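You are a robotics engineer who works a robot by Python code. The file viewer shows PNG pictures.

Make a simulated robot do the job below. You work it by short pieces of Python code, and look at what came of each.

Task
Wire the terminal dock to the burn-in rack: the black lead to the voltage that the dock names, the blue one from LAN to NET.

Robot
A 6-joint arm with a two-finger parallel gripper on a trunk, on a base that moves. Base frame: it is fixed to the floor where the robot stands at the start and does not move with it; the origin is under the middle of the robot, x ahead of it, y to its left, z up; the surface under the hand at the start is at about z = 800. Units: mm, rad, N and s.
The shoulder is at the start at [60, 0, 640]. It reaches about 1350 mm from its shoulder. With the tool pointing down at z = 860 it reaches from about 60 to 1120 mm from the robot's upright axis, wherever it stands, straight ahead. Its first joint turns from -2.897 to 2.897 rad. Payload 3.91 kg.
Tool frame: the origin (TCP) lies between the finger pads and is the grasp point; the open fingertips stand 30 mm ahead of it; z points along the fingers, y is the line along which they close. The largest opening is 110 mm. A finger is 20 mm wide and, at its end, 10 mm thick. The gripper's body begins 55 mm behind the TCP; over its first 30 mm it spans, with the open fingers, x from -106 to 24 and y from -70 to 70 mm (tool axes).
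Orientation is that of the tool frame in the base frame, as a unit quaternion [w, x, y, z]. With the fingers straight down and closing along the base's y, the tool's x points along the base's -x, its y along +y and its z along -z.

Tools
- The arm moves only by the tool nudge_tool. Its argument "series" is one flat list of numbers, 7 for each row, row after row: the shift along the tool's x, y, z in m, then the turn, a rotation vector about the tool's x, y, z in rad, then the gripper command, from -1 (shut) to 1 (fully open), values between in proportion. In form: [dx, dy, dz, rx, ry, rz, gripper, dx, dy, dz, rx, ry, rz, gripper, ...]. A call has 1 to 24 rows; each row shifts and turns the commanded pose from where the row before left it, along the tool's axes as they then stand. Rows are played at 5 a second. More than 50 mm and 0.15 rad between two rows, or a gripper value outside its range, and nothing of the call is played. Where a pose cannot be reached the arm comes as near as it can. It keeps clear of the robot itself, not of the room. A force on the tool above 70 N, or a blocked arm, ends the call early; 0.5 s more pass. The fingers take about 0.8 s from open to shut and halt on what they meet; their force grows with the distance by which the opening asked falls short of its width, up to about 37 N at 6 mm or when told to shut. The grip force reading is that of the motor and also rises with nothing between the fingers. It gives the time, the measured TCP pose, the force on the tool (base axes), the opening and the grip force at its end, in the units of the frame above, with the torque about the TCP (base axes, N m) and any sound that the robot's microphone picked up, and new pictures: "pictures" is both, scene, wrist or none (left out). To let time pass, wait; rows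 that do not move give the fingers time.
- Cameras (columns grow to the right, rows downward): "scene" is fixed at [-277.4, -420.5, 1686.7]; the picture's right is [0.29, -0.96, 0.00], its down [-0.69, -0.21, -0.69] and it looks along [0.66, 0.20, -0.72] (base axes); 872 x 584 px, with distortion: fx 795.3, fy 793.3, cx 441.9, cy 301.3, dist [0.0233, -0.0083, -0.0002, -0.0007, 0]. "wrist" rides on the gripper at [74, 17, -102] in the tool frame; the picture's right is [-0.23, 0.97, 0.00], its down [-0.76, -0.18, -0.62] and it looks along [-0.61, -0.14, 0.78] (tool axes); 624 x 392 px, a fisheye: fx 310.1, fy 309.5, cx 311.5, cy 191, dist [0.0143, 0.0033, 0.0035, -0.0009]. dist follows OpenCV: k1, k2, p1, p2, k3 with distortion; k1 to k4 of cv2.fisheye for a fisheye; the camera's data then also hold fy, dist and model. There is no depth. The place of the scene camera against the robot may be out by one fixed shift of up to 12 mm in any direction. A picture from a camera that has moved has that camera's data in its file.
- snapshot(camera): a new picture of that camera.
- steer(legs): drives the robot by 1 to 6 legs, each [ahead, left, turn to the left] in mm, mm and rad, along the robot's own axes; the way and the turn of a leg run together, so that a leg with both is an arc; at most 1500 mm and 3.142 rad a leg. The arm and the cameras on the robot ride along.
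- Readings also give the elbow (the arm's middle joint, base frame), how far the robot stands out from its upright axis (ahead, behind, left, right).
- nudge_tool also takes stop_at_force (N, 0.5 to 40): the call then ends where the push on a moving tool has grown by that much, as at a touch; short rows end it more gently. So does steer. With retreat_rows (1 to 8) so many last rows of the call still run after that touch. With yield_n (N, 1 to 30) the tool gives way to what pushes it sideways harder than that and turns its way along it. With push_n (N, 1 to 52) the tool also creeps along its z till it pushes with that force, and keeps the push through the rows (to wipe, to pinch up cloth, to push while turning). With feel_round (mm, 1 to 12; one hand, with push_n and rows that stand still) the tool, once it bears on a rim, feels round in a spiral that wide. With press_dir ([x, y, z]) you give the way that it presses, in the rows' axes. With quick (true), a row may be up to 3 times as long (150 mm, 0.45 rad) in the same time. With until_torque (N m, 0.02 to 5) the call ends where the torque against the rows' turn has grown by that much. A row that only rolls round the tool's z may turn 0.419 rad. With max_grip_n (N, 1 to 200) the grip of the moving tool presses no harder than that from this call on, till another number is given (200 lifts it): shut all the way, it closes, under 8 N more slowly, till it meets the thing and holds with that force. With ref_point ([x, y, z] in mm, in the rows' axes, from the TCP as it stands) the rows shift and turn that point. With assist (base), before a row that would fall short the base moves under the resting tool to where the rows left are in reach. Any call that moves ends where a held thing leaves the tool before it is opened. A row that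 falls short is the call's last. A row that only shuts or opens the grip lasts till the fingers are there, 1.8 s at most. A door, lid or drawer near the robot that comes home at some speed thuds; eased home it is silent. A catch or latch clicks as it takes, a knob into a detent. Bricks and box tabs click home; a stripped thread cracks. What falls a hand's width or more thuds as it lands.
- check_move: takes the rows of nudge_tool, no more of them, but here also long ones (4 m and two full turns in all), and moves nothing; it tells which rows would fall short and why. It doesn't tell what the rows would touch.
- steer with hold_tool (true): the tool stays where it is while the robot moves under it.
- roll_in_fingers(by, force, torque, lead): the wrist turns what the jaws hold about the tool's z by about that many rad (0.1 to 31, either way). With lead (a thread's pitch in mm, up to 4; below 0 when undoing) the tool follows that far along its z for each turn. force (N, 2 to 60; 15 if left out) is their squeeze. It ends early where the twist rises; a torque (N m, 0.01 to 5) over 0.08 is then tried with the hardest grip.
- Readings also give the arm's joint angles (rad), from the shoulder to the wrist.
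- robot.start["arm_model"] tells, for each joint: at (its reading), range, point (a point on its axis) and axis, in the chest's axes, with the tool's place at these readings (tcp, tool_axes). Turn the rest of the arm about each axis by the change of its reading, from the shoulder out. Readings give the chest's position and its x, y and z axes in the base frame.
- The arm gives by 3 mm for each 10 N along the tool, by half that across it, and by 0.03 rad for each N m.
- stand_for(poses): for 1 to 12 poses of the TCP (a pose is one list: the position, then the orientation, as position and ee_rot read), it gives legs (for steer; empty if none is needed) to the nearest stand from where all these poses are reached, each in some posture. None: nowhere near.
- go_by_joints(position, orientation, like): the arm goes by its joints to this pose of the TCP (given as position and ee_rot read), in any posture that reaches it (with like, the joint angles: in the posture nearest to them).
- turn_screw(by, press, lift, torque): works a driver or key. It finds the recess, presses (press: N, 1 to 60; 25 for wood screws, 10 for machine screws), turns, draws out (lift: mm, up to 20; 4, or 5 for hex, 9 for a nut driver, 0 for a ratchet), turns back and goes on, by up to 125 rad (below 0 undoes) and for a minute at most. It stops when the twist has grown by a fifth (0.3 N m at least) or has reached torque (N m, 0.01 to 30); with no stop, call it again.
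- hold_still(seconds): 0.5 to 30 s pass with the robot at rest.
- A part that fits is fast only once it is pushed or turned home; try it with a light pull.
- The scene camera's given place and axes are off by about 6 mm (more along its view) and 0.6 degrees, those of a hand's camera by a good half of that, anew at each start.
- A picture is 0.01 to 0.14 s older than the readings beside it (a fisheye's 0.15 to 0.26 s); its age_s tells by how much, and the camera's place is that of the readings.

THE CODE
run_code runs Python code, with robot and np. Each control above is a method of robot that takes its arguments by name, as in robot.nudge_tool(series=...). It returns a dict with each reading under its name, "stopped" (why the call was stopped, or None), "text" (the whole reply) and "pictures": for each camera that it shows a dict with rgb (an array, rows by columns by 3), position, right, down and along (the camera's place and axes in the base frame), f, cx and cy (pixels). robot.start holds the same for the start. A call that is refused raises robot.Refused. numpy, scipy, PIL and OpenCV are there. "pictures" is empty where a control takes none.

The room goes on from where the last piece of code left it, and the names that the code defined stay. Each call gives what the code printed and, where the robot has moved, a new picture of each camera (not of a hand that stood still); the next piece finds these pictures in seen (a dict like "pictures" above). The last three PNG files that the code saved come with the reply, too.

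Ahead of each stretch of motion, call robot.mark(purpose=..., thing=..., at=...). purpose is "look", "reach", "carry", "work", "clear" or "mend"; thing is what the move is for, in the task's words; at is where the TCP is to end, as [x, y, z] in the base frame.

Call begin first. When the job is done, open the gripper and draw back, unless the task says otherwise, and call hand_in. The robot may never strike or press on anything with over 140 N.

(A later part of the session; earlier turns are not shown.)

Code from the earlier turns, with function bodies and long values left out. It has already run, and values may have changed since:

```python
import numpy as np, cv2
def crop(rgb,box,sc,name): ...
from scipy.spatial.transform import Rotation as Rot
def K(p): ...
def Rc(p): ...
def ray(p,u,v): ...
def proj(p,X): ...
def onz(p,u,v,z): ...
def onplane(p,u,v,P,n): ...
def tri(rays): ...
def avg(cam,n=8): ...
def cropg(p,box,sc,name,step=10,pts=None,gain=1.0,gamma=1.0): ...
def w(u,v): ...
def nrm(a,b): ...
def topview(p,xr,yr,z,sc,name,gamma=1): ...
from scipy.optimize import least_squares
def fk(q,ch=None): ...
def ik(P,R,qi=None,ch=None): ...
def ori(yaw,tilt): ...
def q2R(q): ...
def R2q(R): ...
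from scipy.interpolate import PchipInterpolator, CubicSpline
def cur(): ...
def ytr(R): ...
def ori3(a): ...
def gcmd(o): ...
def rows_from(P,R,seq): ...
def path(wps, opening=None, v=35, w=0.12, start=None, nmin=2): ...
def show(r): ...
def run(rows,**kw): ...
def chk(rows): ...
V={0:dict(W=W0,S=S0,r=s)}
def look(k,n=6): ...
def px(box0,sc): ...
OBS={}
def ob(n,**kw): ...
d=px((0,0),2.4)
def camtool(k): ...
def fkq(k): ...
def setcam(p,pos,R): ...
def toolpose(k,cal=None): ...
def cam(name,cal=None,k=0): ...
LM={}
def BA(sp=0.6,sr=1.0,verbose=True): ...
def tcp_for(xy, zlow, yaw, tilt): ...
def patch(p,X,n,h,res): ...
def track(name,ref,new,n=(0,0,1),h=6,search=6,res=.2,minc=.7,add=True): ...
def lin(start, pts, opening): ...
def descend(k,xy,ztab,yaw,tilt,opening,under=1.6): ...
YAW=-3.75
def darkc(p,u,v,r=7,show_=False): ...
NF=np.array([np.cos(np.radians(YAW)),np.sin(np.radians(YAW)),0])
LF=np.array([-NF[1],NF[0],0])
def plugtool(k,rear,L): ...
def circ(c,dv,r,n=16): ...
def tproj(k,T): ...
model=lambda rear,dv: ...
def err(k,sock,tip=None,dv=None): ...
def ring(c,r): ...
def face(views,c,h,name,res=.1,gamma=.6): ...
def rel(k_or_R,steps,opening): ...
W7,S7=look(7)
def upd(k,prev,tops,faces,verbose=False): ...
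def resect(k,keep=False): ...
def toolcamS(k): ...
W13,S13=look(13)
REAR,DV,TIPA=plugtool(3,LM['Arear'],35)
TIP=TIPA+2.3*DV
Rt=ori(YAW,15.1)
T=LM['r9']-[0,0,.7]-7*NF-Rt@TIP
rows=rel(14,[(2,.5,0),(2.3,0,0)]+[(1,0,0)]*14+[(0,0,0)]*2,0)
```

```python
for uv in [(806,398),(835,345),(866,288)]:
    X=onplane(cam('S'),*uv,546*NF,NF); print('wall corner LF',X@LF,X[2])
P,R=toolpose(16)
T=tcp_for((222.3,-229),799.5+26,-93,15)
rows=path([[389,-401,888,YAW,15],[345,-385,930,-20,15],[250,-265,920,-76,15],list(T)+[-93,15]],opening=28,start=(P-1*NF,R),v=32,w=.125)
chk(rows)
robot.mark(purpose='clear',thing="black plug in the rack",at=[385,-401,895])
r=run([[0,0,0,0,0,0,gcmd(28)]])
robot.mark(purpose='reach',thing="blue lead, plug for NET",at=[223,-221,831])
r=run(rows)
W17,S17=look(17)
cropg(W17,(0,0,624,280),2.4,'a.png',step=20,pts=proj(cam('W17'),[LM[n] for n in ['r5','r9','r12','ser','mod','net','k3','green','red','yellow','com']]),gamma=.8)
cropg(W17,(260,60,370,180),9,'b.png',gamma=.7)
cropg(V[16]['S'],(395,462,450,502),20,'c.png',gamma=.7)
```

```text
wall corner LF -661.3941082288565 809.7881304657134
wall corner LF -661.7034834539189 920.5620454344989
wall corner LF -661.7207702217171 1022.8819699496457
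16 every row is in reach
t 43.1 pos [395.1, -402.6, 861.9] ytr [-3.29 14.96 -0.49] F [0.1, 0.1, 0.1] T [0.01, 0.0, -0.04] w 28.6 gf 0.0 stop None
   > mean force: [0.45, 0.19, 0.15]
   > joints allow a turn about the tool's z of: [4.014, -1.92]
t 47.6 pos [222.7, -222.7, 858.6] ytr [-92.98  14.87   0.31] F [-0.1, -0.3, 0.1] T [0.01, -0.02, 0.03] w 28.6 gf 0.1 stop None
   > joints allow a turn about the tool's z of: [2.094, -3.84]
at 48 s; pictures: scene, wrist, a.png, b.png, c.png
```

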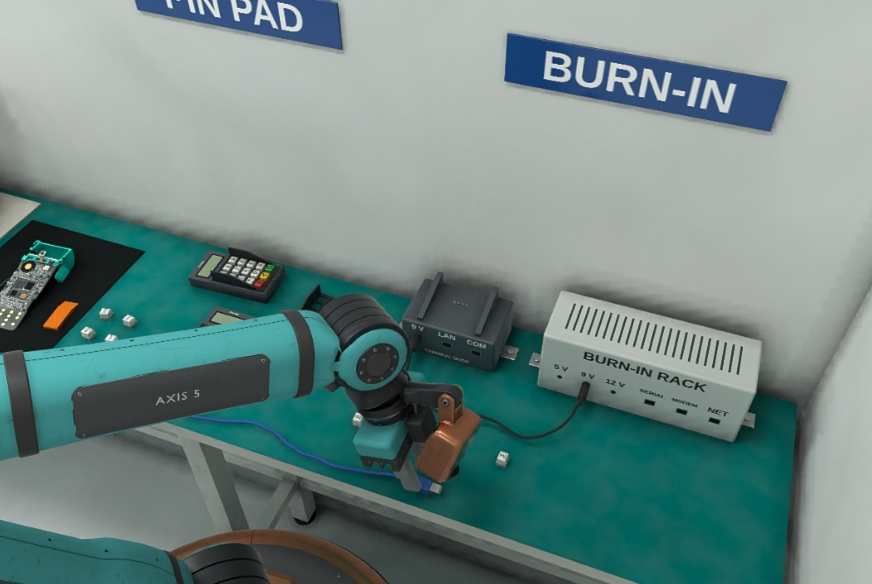

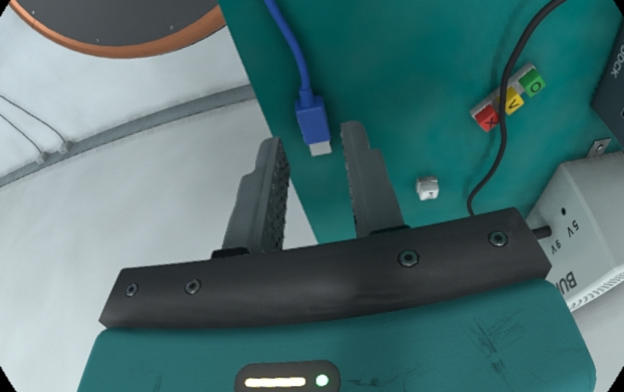

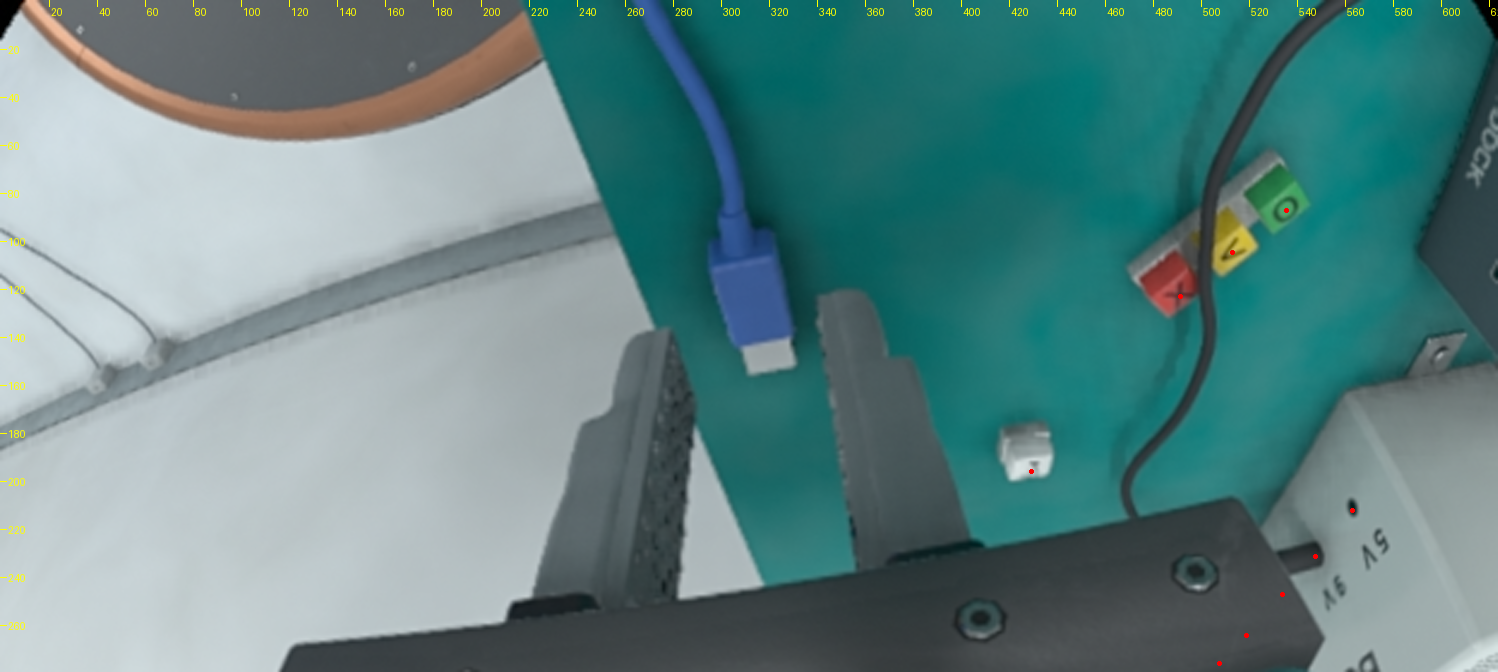

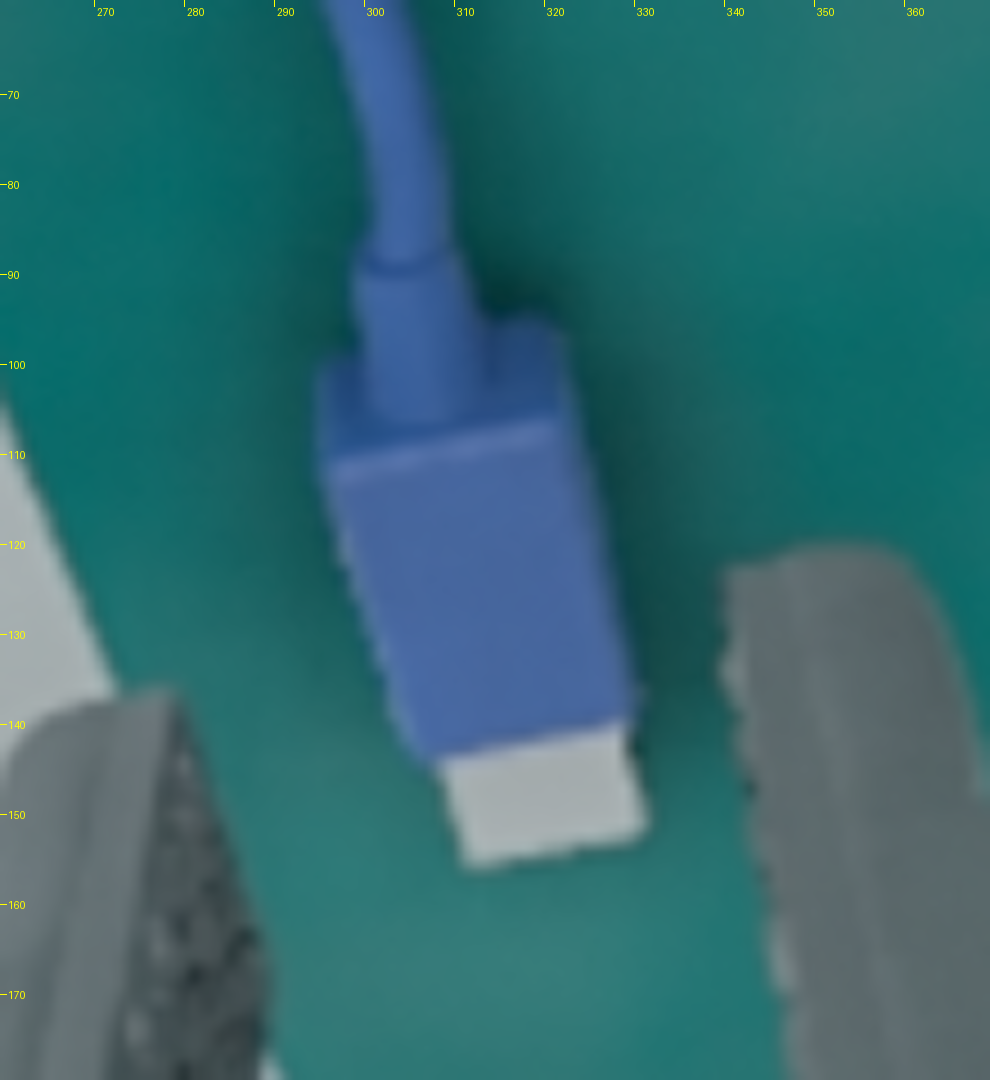

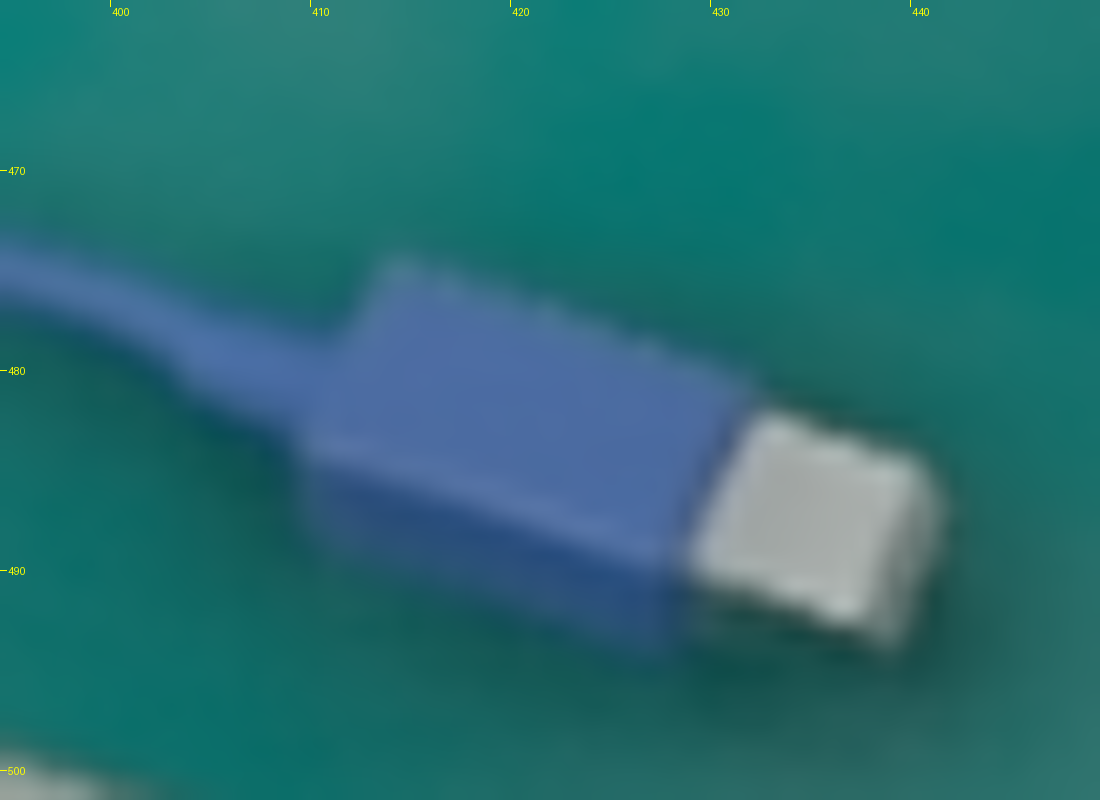

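```python
g=px((260,60),9); e=px((395,462),20)
ob('Crn',W17=g(322,468),S=e(297,447)); ob('Crf',W17=g(563,418),S=e(390,255)); ob('Cfn',W17=g(415,768),S=e(675,565)); ob('Cff',W17=g(640,720),S=e(760,380))
ob('Cnn',W17=g(467,870),S=e(858,625)); ob('Cnf',W17=g(650,833),S=e(922,460))
track('green','W5','W17',h=4.5); track('yellow','W5','W17',h=4.5); track('red','W5','W17',h=4.0)
OBS['r5']['W17']=darkc(W17,*d(1352,507),r=6)[0]
BA(sp=.9,verbose=False)
for n in ['Crn','Crf','Cfn','Cff','Cnn','Cnf','green','red']: print(n,LM[n])
print(toolpose(17)[0],ytr(toolpose(17)[1]))
def bluepts(dim):
    W,H,L,w_,h_,l_=dim
    # plug axes: forward, left, up ; origin rear face centre
    return dict(rtR=[0,-W/2,H/2],rtL=[0,W/2,H/2],rbR=[0,-W/2,-H/2],rbL=[0,W/2,-H/2],ftR=[L,-W/2,H/2],ftL=[L,W/2,H/2],nR=[L+l_,-w_/2,h_/2],nL=[L+l_,w_/2,h_/2])
o17=dict(rtR=g(322,468),rtL=g(563,418),rbR=g(315,362),rbL=g(552,311),ftR=g(415,768),ftL=g(640,720),nR=g(467,870),nL=g(650,833))
oS=dict(rtR=e(297,447),rtL=e(390,255),ftR=e(675,565),ftL=e(760,380),nR=e(858,625),nL=e(922,460),rbR=e(305,550))
def f(x):
    m=bluepts(x[4:]); R=Rot.from_euler('z',x[3],degrees=True).as_matrix()
    return np.concatenate([(proj(c_,[x[:3]+R@m[n] for n in o])-np.array(list(o.values()))).ravel() for c_,o in((cam('W17'),o17),(cam('S'),oS))])
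rr=least_squares(f,[222,-218,805,-93,15,11,26,11.7,8,11]); print(rr.x,rr.fun.std())
x=rr.x; ctr=x[:2]+11.5*np.array([np.cos(np.radians(x[3])),np.sin(np.radians(x[3]))]); print(ctr)
```

```text
green W5 W17 ncc 0.95 d -0.4 0.6 [534.92  86.78]
yellow W5 W17 ncc 0.87 d -0.6 0.4 [512.76 103.97]
red W5 W17 ncc 0.80 d -0.8 0.4 [491.16 122.04]
Crn [ 215.67 -218.29  810.85]
Crf [ 229.93 -219.22  810.94]
Cfn [ 213.91 -243.31  811.22]
Cff [ 228.53 -244.42  810.64]
Cnn [ 214.1  -255.21  809.66]
Cnf [ 226.65 -255.72  809.71]
green [ 354.83 -232.85  813.74]
red [ 327.65 -255.67  813.51]
[ 222.08 -220.9   858.13] [-92.94  14.79   0.37]
[ 222.77 -218.88  805.4   -93.67   14.58   10.83   25.1    12.54    8.56
   11.56] 0.20476047301276007
[ 222.04 -230.36]
at 48 s; pictures: none, as the robot has not moved
```

```python
rows=descend(17,(222.05,-230.2),799.9,-93.6,15,28,under=.8)
chk(rows)
r=run(rows,stop_at_force=2.5)
upd(18,17,['green','red','yellow'],['r5']); resect(18,keep=True)
P,R=toolpose(18); print(P,ytr(R),'low corner',P+R@[10,0,30],'rear in tool',R.T@(x[:3]-P))
cropg(V[18]['W'],(260,90,370,210),9,'a.png',gamma=.7)
```

```text
9 every row is in reach
t 50.2 pos [222.6, -223.5, 832.6] ytr [-93.66  15.29  -0.16] F [1.0, 0.0, 1.0] T [-0.03, -0.07, -0.01] w 28.6 gf 1.2 stop stopped in row 9: the force on the tool changed by as much as was asked; the commanded pose now lies on the row's line, as far along as the tool got
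   > joints allow a turn about the tool's z of: [2.094, -3.84]
   > stopped in row 9: the force on the tool changed by as much as was asked; the commanded pose now lies on the row's line, as far along as the tool got
['yellow', 'r5', 'green', 'red']
resect rms 0.18
[ 223.04 -223.49  830.63] [-93.69  15.04  -0.01] low corner [ 223.15 -221.61  799.06] rear in tool [10.97 -0.55 23.18]
at 50 s; pictures: scene, wrist, a.png
```

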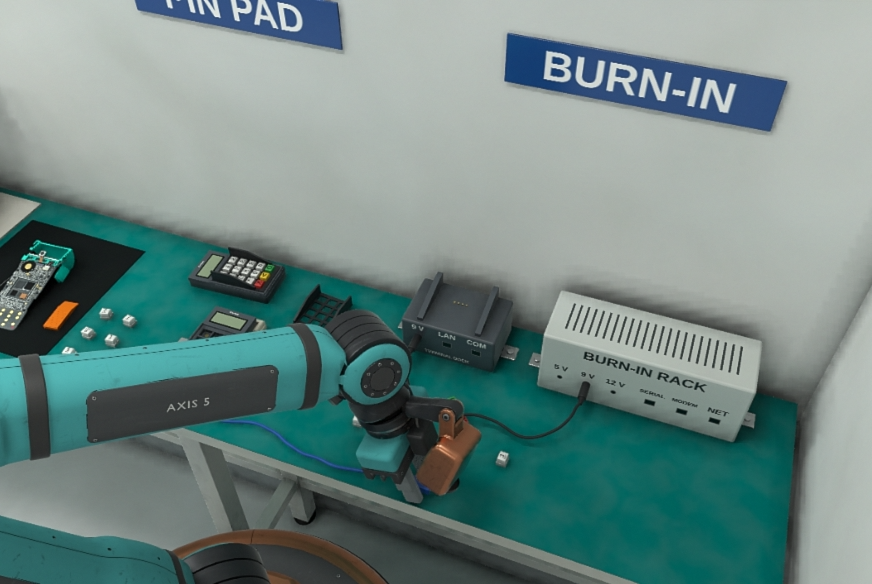

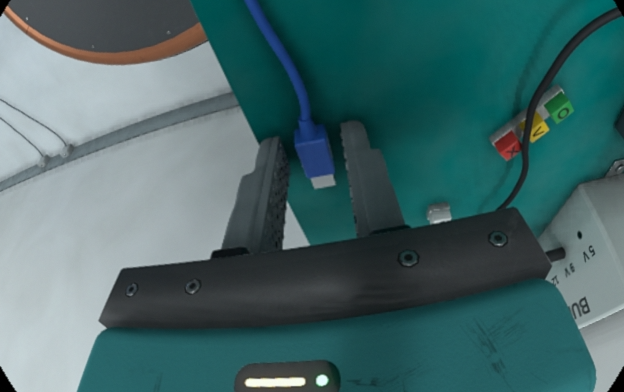

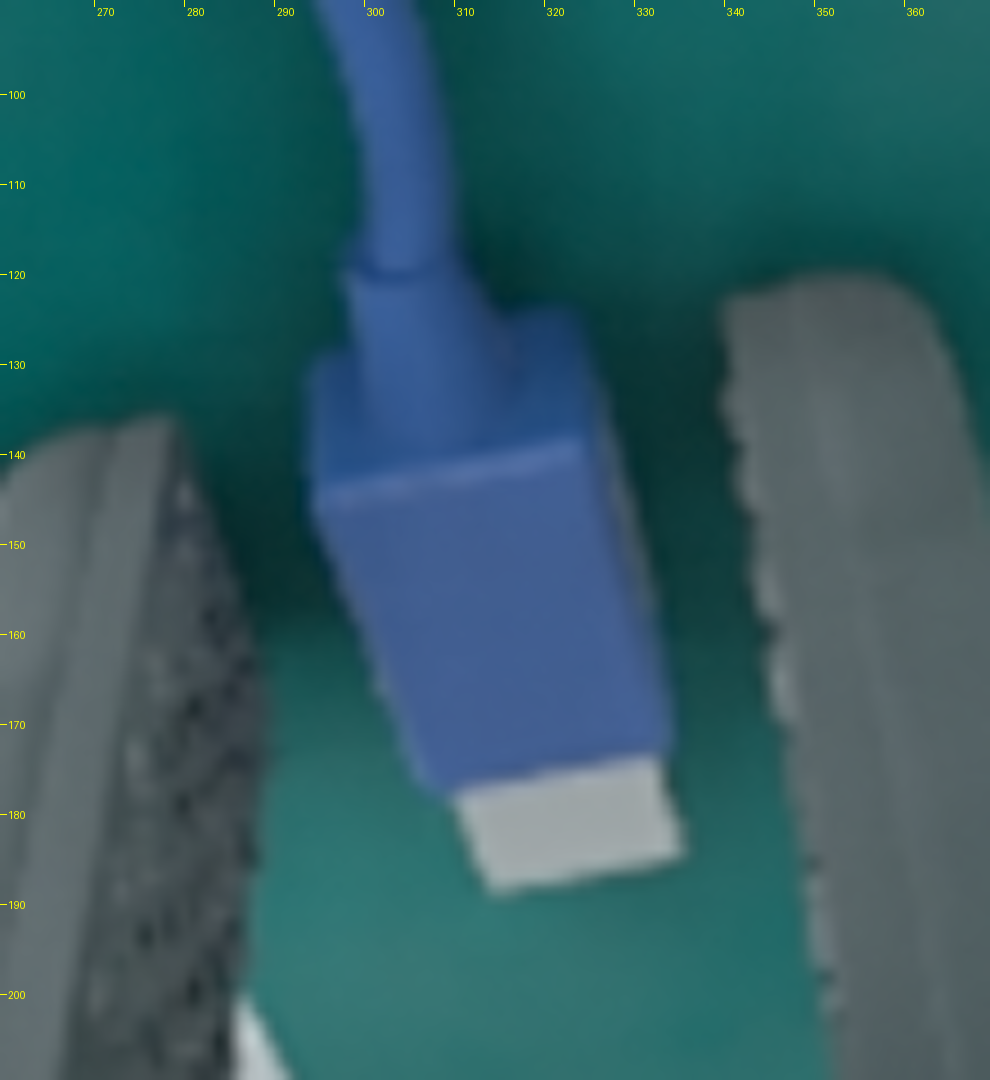

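```python
g=px((260,90),9)
o18=dict(rtR=g(311,503),rtL=g(585,443),rbR=g(308,362),rbL=g(580,298),ftR=g(425,799),ftL=g(676,751),nR=g(492,896),nL=g(687,854))
ob('Crn',W18=o18['rtR']);ob('Crf',W18=o18['rtL']);ob('Cfn',W18=o18['ftR']);ob('Cff',W18=o18['ftL']);ob('Cnn',W18=o18['nR']);ob('Cnf',W18=o18['nL'])
BA(sp=.9,verbose=False)
def f(x):
    m=bluepts(x[4:]); R=Rot.from_euler('z',x[3],degrees=True).as_matrix()
    return np.concatenate([(proj(c_,[x[:3]+R@m[n] for n in o])-np.array(list(o.values()))).ravel() for c_,o in((cam('W17'),o17),(cam('W18'),o18),(cam('S'),oS))])
rr=least_squares(f,[222,-218,805,-93,15,11,26,11.7,8,11]); print(rr.x,rr.fun.std()); xC=rr.x; DIM=xC[4:]
P,R=toolpose(18); print(P,ytr(R),'low corner',P+R@[10,0,30],'rear in tool',R.T@(xC[:3]-P))
REARC,DVC,TIPC=plugtool(18,xC[:3],39); print(REARC,DVC,TIPC)
r=run([[0,0,0,0,0,0,-1]])
look(19,6)
assert 12<r['width']<17
robot.mark(purpose='carry',thing="blue lead's plug to the rack's NET socket",at=[372,-571,861])
def nl(n_,l_,z): return list(n_*NF+l_*LF+[0,0,z])
print(P@NF,P@LF)
rows=path([nl(235,-218,843)+[-93.7,15],nl(229,-260,850)+[-93.7,15],nl(228,-312,851)+[-93.7,15]],start=(P,R),v=12)
chk(rows); r=run(rows,stop_at_force=4)
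W20,S20=look(20)
topview(cam('S',k=20),(150,480),(-720,400),803,1.35,'a.png',gamma=.8);
cropg(W20,(260,90,370,210),9,'b.png',gamma=.7,pts=list(o18.values()))
```

```text
[ 222.89 -219.    805.23  -93.57   14.56   10.85   25.02   12.33    8.3
   11.63] 0.27208022679730126
[ 222.79 -223.26  830.81] [-93.69  15.04  -0.03] low corner [ 222.9  -221.39  799.24] rear in tool [10.75 -0.17 23.6 ]
[10.75  0.   23.6 ] [-0.97  0.    0.26] [-26.91   0.    33.72]
t 50.8 pos [222.8, -223.1, 832.6] ytr [-93.51  15.13  -0.02] F [0.6, -0.6, 1.7] T [-0.05, -0.02, 0.01] w 13.9 gf 37.0 stop None
   > mean force: [0.8, -0.79, 1.86]
   > joints allow a turn about the tool's z of: [2.094, -3.84]
236.9190398650816 -208.21389914065008
11 every row is in reach
t 55.8 pos [207.5, -327.2, 851.3] ytr [-93.58  15.2   -0.09] F [-1.1, 0.3, -0.1] T [0.01, 0.02, -0.02] w 13.9 gf 36.9 stop None
   > joints allow a turn about the tool's z of: [2.269, -3.665]
at 56 s; pictures: scene, wrist, a.png, b.png
```

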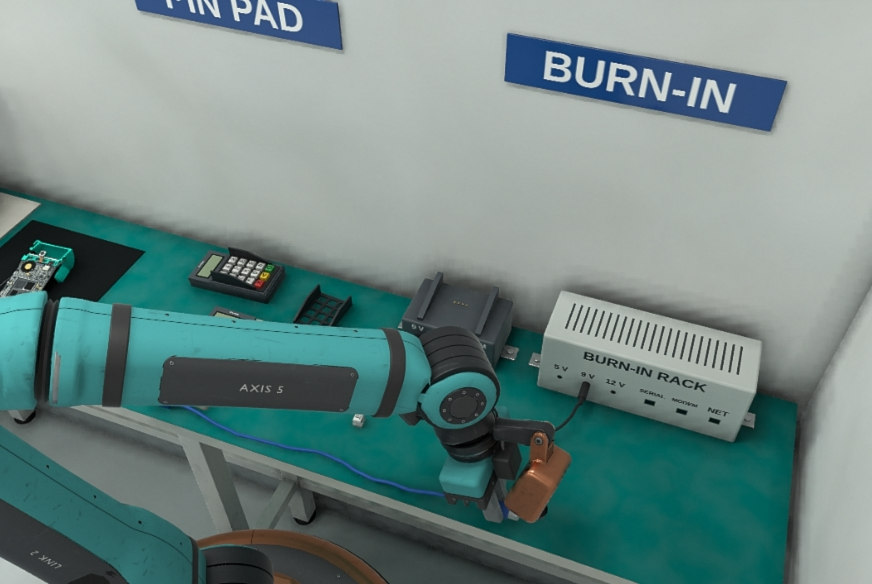

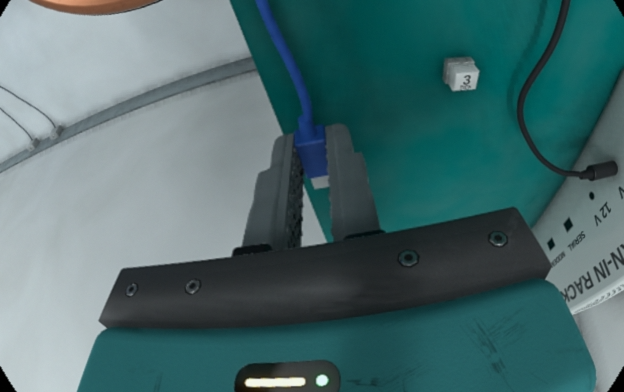

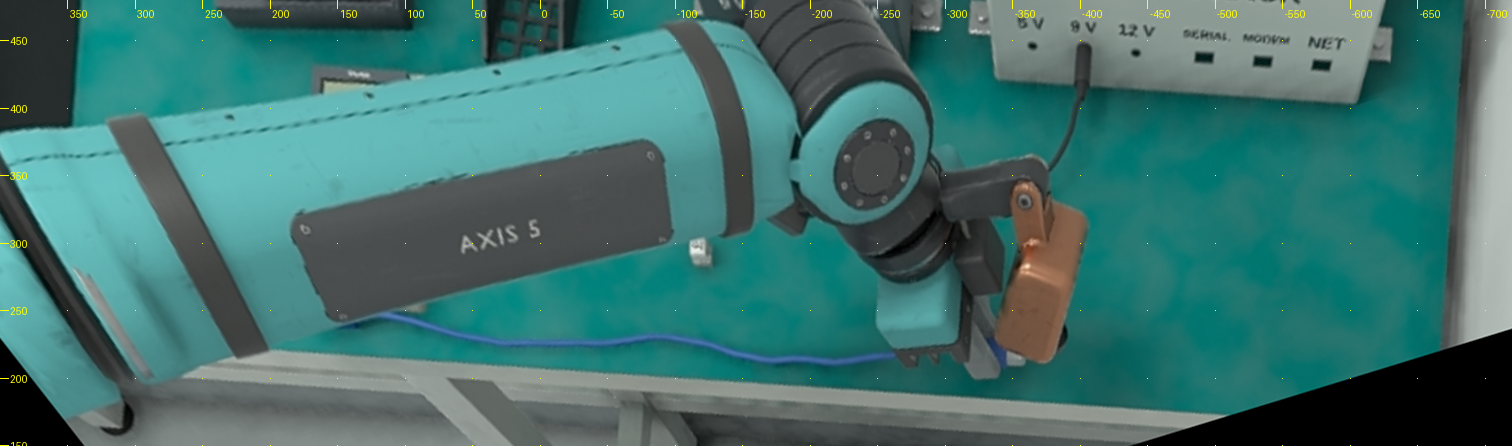

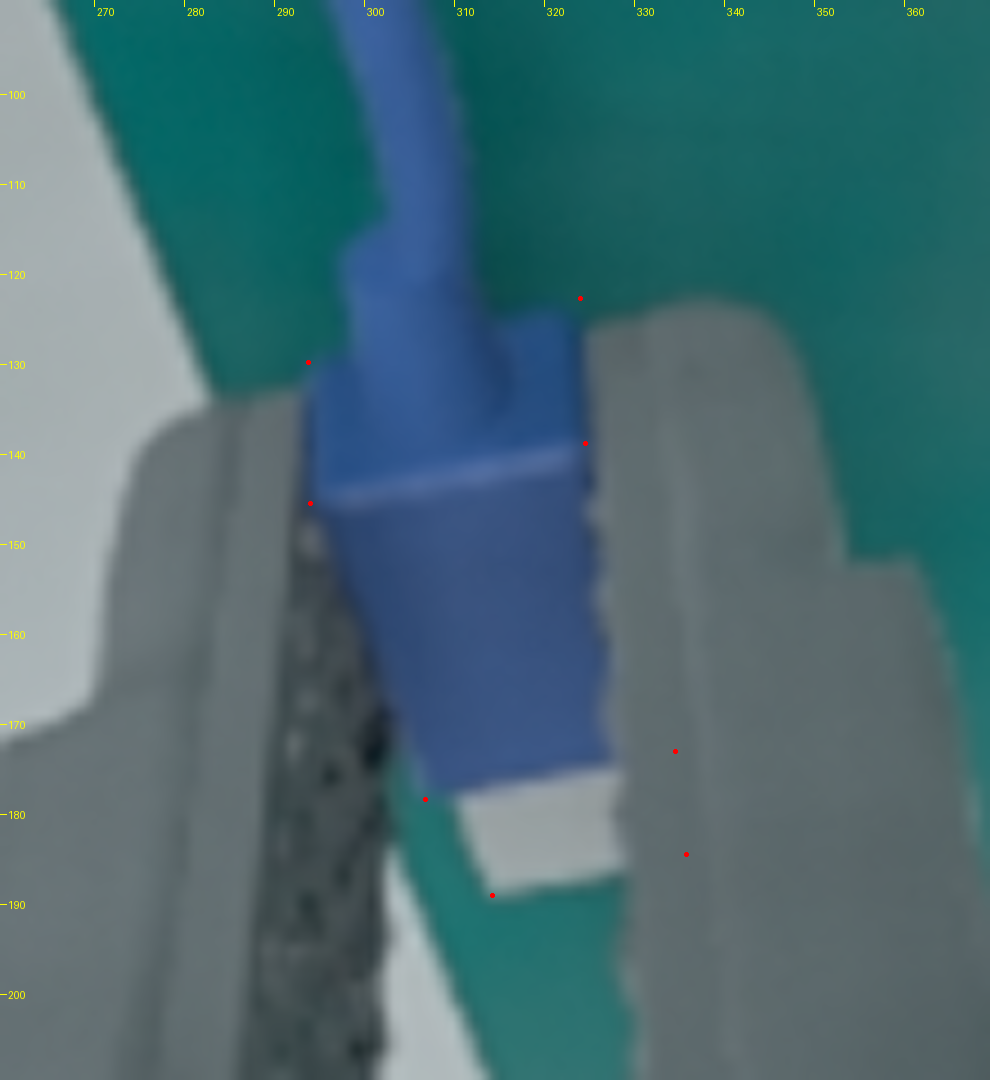

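```python
cropg(S20,(120,370,280,460),9,'a.png',gamma=.8)
cropg(S13,(120,370,280,460),9,'b.png',gamma=.8)
for uv in [(145,415),(570,565),(300,470)]: X=onz(cam('S'),*uv,799.5); print(X@NF,X@LF)
for n in ['k2','k3','red','green']: print(n,LM[n]@NF,LM[n]@LF)
```

```text
208.92255894891085 176.54292456539198
201.14541649254204 -418.1593162627734
204.9664145908854 -61.25557350955284
k2 299.23411187878554 -100.22069576400324
k3 308.38983611402364 -300.0658965884924
red 343.68855074562435 -233.7921698963138
green 369.2823894876936 -209.19316300042064
at 56 s; pictures: a.png, b.png
```

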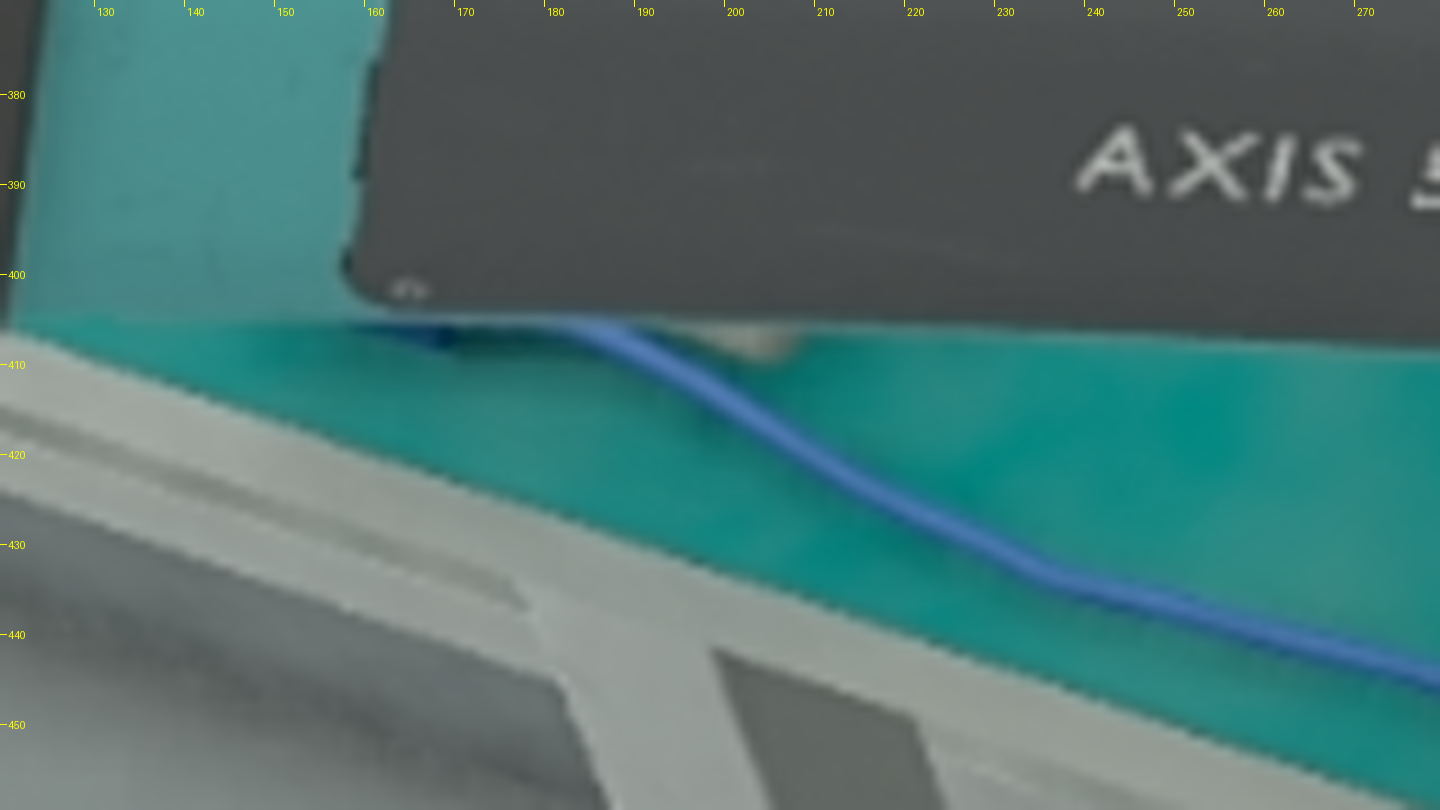

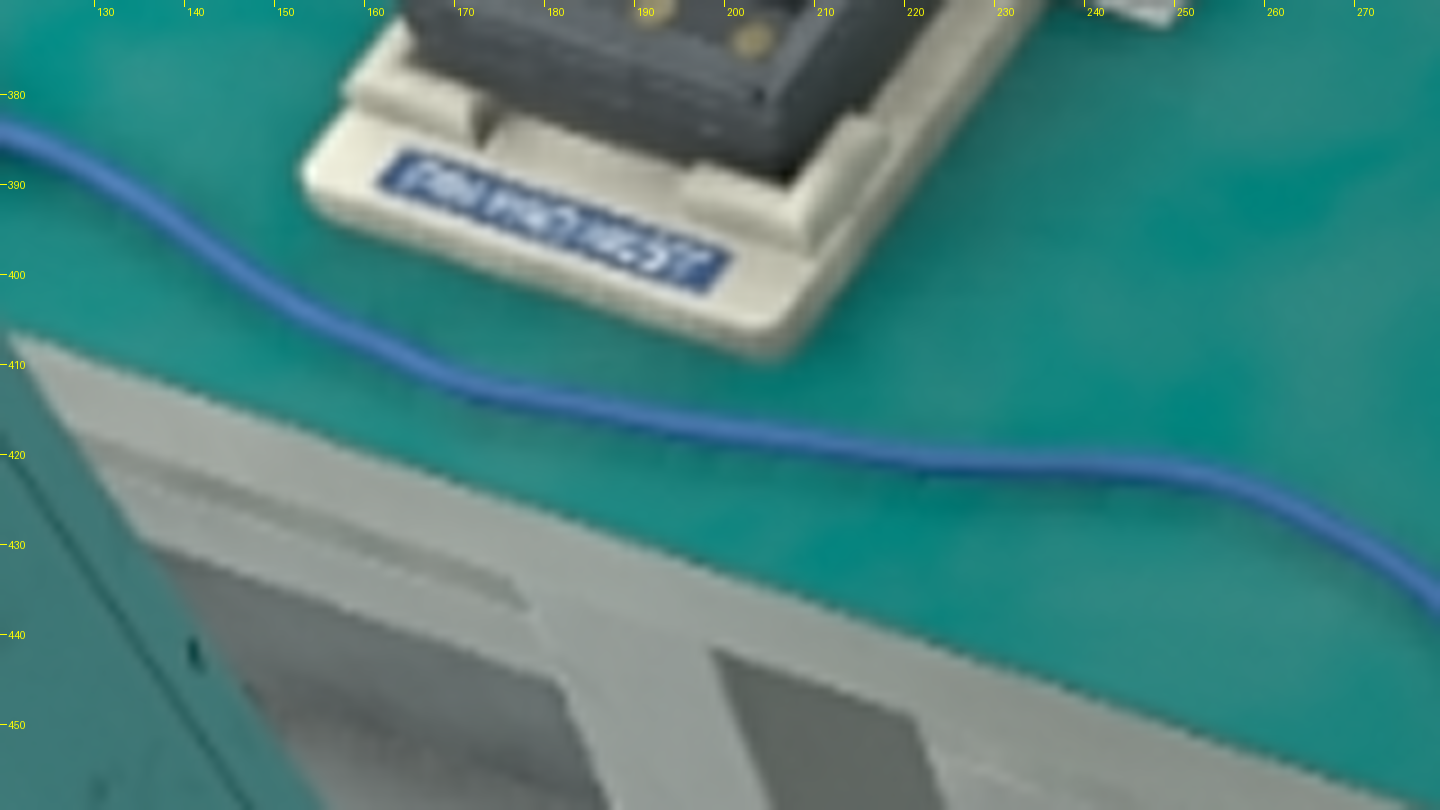

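```python
from scipy.optimize import minimize
def sim2d(wps,Lg,mD=300,mu=.8,N=22,L=445,lift=130):
    ds=L/N; seg=np.r_[np.full(N,ds),30]; th=np.full(N+1,np.pi/2)
    sarc=np.cumsum(seg); wt=np.r_[np.full(N,ds),mD/2]; wt[N-1]+=mD/2
    k_=int(lift/ds); wt[k_]+=wt[:k_].sum()/3; wt[:k_]=0
    wps=np.array(wps,float); t=np.r_[0,np.cumsum(np.linalg.norm(np.diff(wps,axis=0),axis=1))]; F=PchipInterpolator(t,wps); out=[]; prev=None
    for u in np.linspace(0,t[-1],60):
        n_,l_,yw=F(u); a0=np.radians(yw)+np.pi; base=np.array([n_,l_])+14*np.array([np.cos(a0),np.sin(a0)])
        pos=lambda th: base+np.cumsum(seg[:,None]*np.c_[np.cos(th),np.sin(th)],0)
        if prev is None: prev=pos(th)
        def E(th):
            dth=np.diff(np.r_[a0,th]); kk=np.full(N+1,Lg**3/ds); kk[0]*=2; p=pos(th); dp=p-prev; nr=np.sqrt((dp**2).sum(1)+.02)
            gp=mu*wt[:,None]*dp/nr[:,None]; G=np.cumsum(gp[::-1],0)[::-1]
            gr=kk*dth-np.r_[(kk*dth)[1:],0]+seg*(-np.sin(th)*G[:,0]+np.cos(th)*G[:,1])
            return (.5*(kk*dth**2).sum()+mu*(wt*nr).sum())/1e4,gr/1e4
        th=minimize(E,th,jac=True,method='BFGS',options=dict(gtol=1e-5)).x; prev=pos(th); out.append(np.vstack([base,prev]))
    return np.array(out)
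cands={'a':[[228,-312,-90],[232,-440,-90],[260,-510,-72],[330,-542,-35],[385,-545,0],[420,-545,0]],
       'b':[[228,-312,-90],[235,-420,-85],[270,-500,-55],[330,-540,-15],[375,-545,0],[420,-545,0]],
       'c':[[228,-312,-90],[250,-400,-75],[295,-480,-45],[340,-530,-15],[375,-545,0],[420,-545,0]]}
for nm,wp in cands.items():
  for Lg in (60,90,130):
    o=sim2d(wp,Lg)
    k3=[np.interp(-300,f_[:,1],f_[:,0]) for f_ in o if f_[0,1]<-310]
    print(nm,Lg,'minNF %.0f  Dmin %.0f  NF@k3 max %.0f'%(o[:,:,0].min(),o[:,-1,0].min(),max(k3)),'D end',o[-1,-2].round(),o[-1,-1].round())
```

```text
a 60 minNF 228  Dmin 228  NF@k3 max 270 D end [ 238. -145.] [ 233. -115.]
a 90 minNF 228  Dmin 228  NF@k3 max 264 D end [ 237. -153.] [ 233. -123.]
a 130 minNF 228  Dmin 228  NF@k3 max 251 D end [ 233. -165.] [ 230. -135.]
b 60 minNF 228  Dmin 228  NF@k3 max 269 D end [ 238. -145.] [ 234. -116.]
b 90 minNF 228  Dmin 228  NF@k3 max 260 D end [ 235. -155.] [ 231. -125.]
b 130 minNF 225  Dmin 225  NF@k3 max 244 D end [ 228. -168.] [ 225. -138.]
c 60 minNF 228  Dmin 228  NF@k3 max 277 D end [ 245. -142.] [ 240. -112.]
c 90 minNF 228  Dmin 228  NF@k3 max 266 D end [ 241. -151.] [ 237. -122.]
c 130 minNF 228  Dmin 228  NF@k3 max 249 D end [ 232. -166.] [ 229. -136.]
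at 56 s; pictures: none, as the robot has not moved
```

```python
rows=path([nl(243,-410,860)+[YAW-80,15],nl(285,-490,875)+[YAW-50,15],nl(335,-535,888)+[YAW-15,15],nl(368,-545,890)+[YAW,15]],start=toolpose(20),v=20,w=.1)
chk(rows); r=run(rows)
W21,S21=look(21)
topview(cam('S',k=21),(150,480),(-720,0),803,2,'a.png',gamma=.8);
cropg(W21,(0,0,624,280),2.4,'b.png',step=20,pts=proj(cam('W21'),[LM[n] for n in ['r5','r9','r12','ser','mod','net']]),gamma=.8)
cropg(W21,(260,90,370,210),9,'c.png',gamma=.7,pts=list(o18.values()))
```

```text
21 every row is in reach
t 61.3 pos [331.5, -567.1, 888.6] ytr [-4.17 14.94  0.08] F [0.1, -1.1, -0.5] T [-0.02, 0.0, 0.05] w 13.9 gf 36.8 stop None
   > joints allow a turn about the tool's z of: [4.189, -1.745]
at 61 s; pictures: scene, wrist, a.png, b.png, c.png
```

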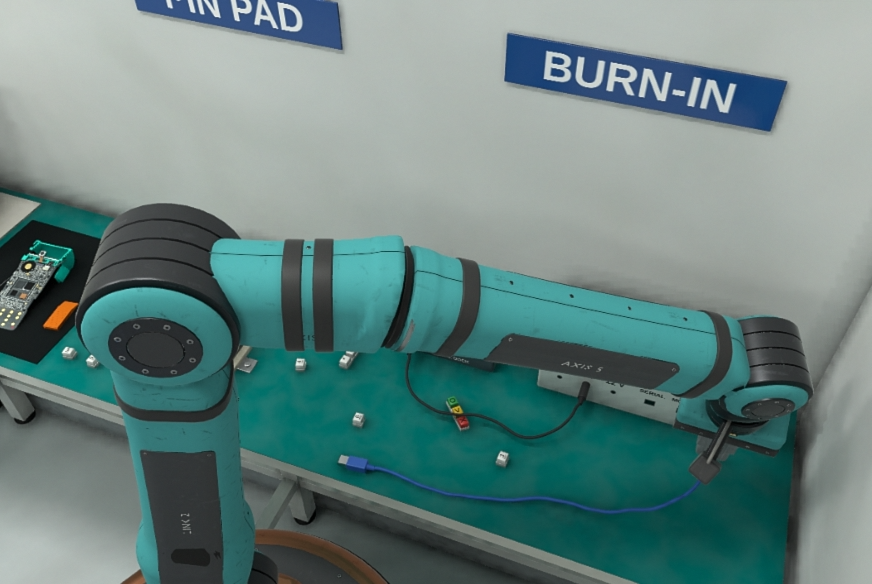

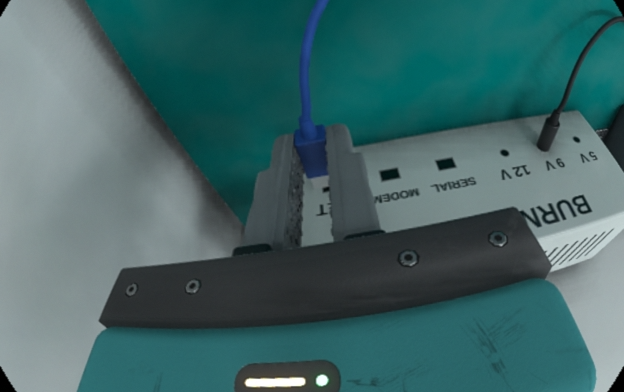

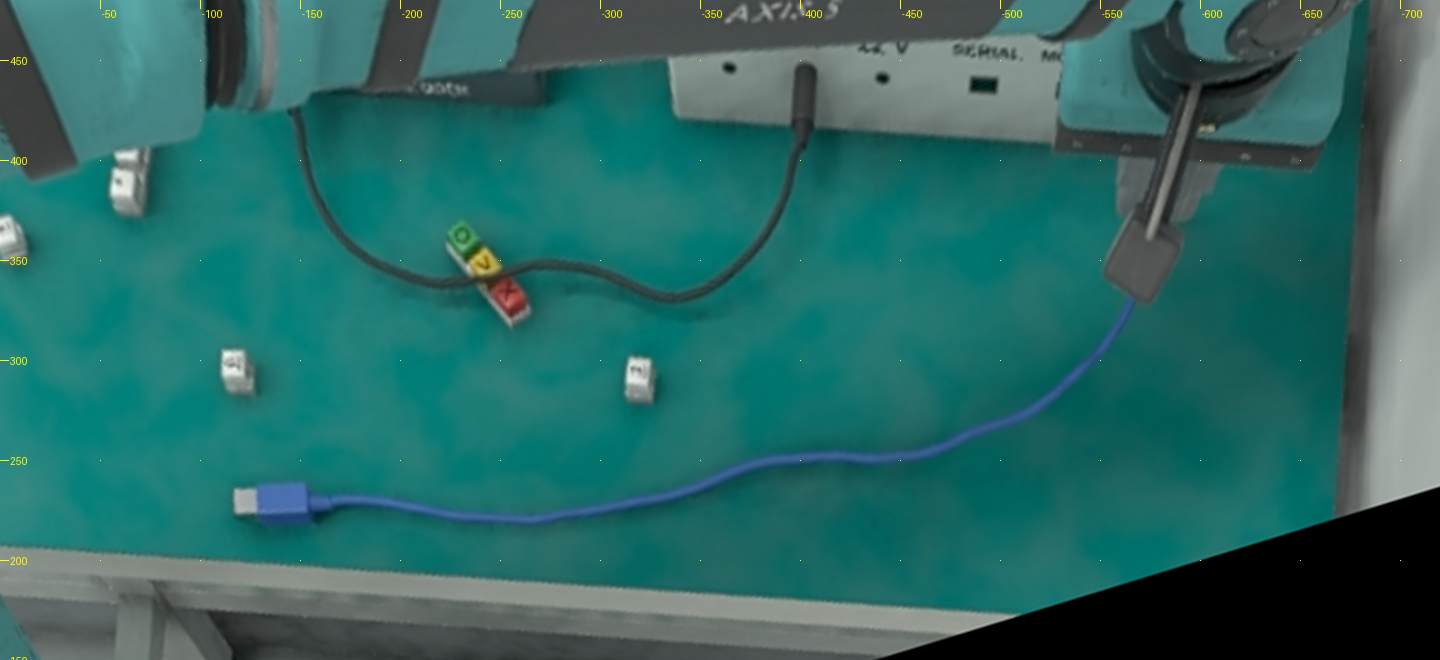

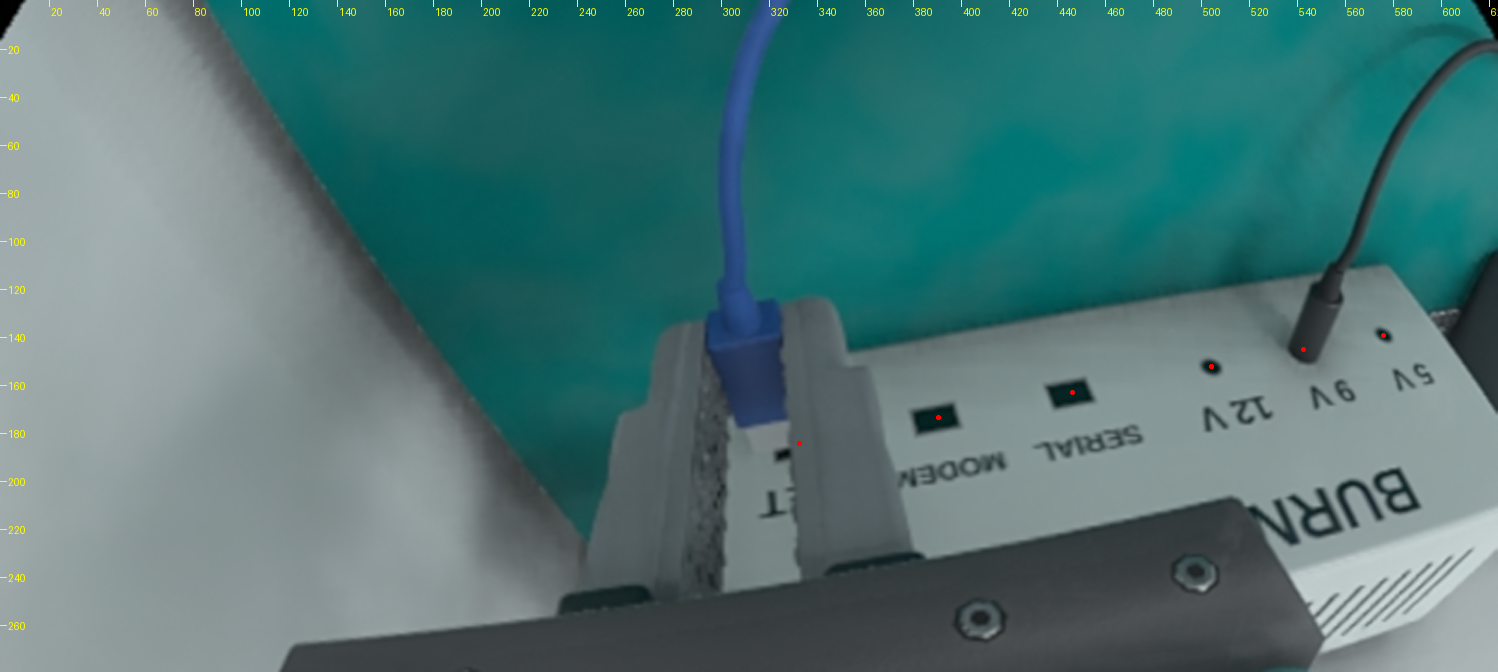

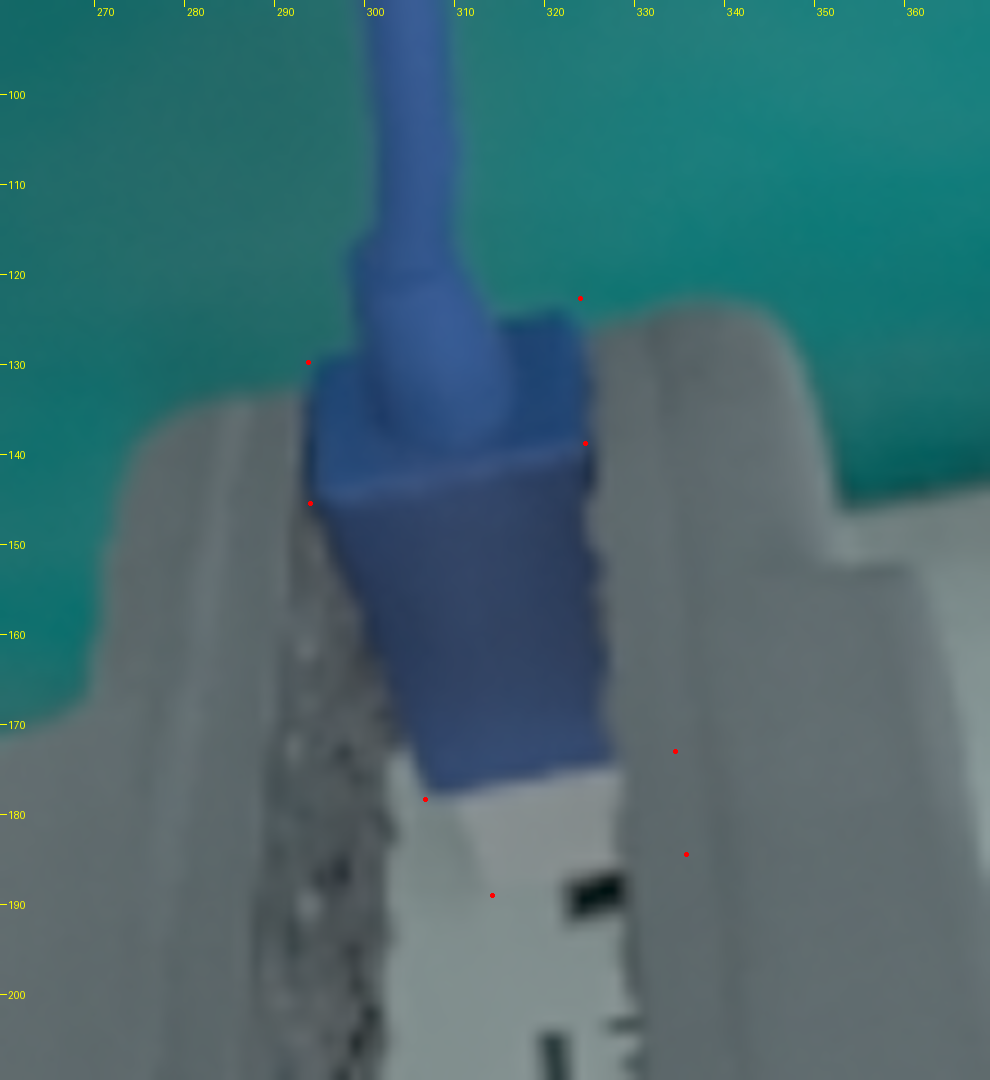

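```python
for n,(X,Y),rr_ in [('r5',(1383,335),7),('r12',(1211,367),8),('ser',(1070,393),15),('mod',(936,419),15)]:
    c_,ar=darkc(W21,*d(X,Y),r=rr_); OBS[n]['W21']=c_
BA(sp=.9,verbose=False)
for n in ['lan','com','r5','r9','r12','ser','mod','net']: print(n,LM[n],LM[n]@NF,LM[n]@LF)
rr=least_squares(f,xC); xC=rr.x
REARC,DV,TIP=plugtool(18,xC[:3],39); print(REARC,DV,TIP)
err(21,LM['net'])
Rt=ori(YAW,15.1); T=LM['net']-[0,0,.2]-7*NF-Rt@TIP; print(T)
rows=path([list(T-10*NF+[0,0,3])+[YAW,15.1],list(T)+[YAW,15.1]],start=toolpose(21),v=12)
chk(rows); r=run(rows)
upd(22,21,[],['r12','ser','mod','r5'],verbose=True); BA(sp=.9,verbose=False)
err(22,LM['net'])
cropg(V[22]['W'],(0,0,624,280),2.4,'a.png',step=20,gamma=.8)
def rect(c,w_=6.3,h_=4.4): return np.array([c+a_*w_*LF+[0,0,b_*h_] for a_ in(-1,1) for b_ in (-1,1)])
cropg(V[22]['W'],(275,105,360,215),10,'b.png',gamma=.7,pts=np.r_[proj(cam('W22'),rect(LM['net'])),list(o18.values())])
face(['W13','W14','W22'],LM['mod'],(65,16),'c.png',gamma=.8)
```

```text
lan [ 431.07 -201.96  835.29] 443.3607097446665 -173.33219008882563
com [ 427.99 -245.76  835.37] 443.14584458250164 -217.2455686921046
r5 [ 419.7  -366.31  835.25] 442.7590670461397 -338.0803091025354
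r9 [ 417.29 -403.26  835.12] 442.7729184131944 -375.10131712066186
r12 [ 414.78 -440.13  835.09] 442.67611266064176 -412.061376588487
ser [ 411.7  -489.09  834.89] 442.80920092105487 -461.11804726762733
mod [ 409.03 -531.16  834.66] 442.89273772175255 -503.27093590878354
net [ 406.25 -573.09  834.54] 442.86445952002305 -545.2959915541703
[10.69  0.   23.73] [-0.97  0.    0.26] [-26.98   0.    33.85]
to go: in 39.84 left -0.73 up -29.03 | axis left -0.44 deg up -0.23 deg [ 331.91 -567.27  889.4 ] [-4.23 14.8   0.12]
[ 364.48 -570.36  859.99]
6 every row is in reach
t 63.0 pos [363.7, -569.8, 861.0] ytr [-3.25 15.17  0.09] F [0.5, 0.3, 0.0] T [-0.01, -0.01, -0.02] w 13.9 gf 36.9 stop None
   > joints allow a turn about the tool's z of: [4.189, -1.745]
r12 W21 W22 ncc 1.00 d -1.4 -1.0 [533.14 153.34]
ser W21 W22 ncc 1.00 d -0.8 -1.2 [465.51 165.66]
mod W21 W22 ncc 1.00 d -0.2 -1.2 [397.84 177.61]
r5 W21 W22 ncc 1.00 d -2.2 -0.8 [609.57 139.46]

['r5', 'r12', 'ser', 'mod']
to go: in 6.97 left -0.83 up -0.55 | axis left 0.49 deg up 0.10 deg [ 364.83 -569.89  860.78] [-3.26 15.13  0.01]
at 63 s; pictures: scene, wrist, a.png, b.png, c.png
```

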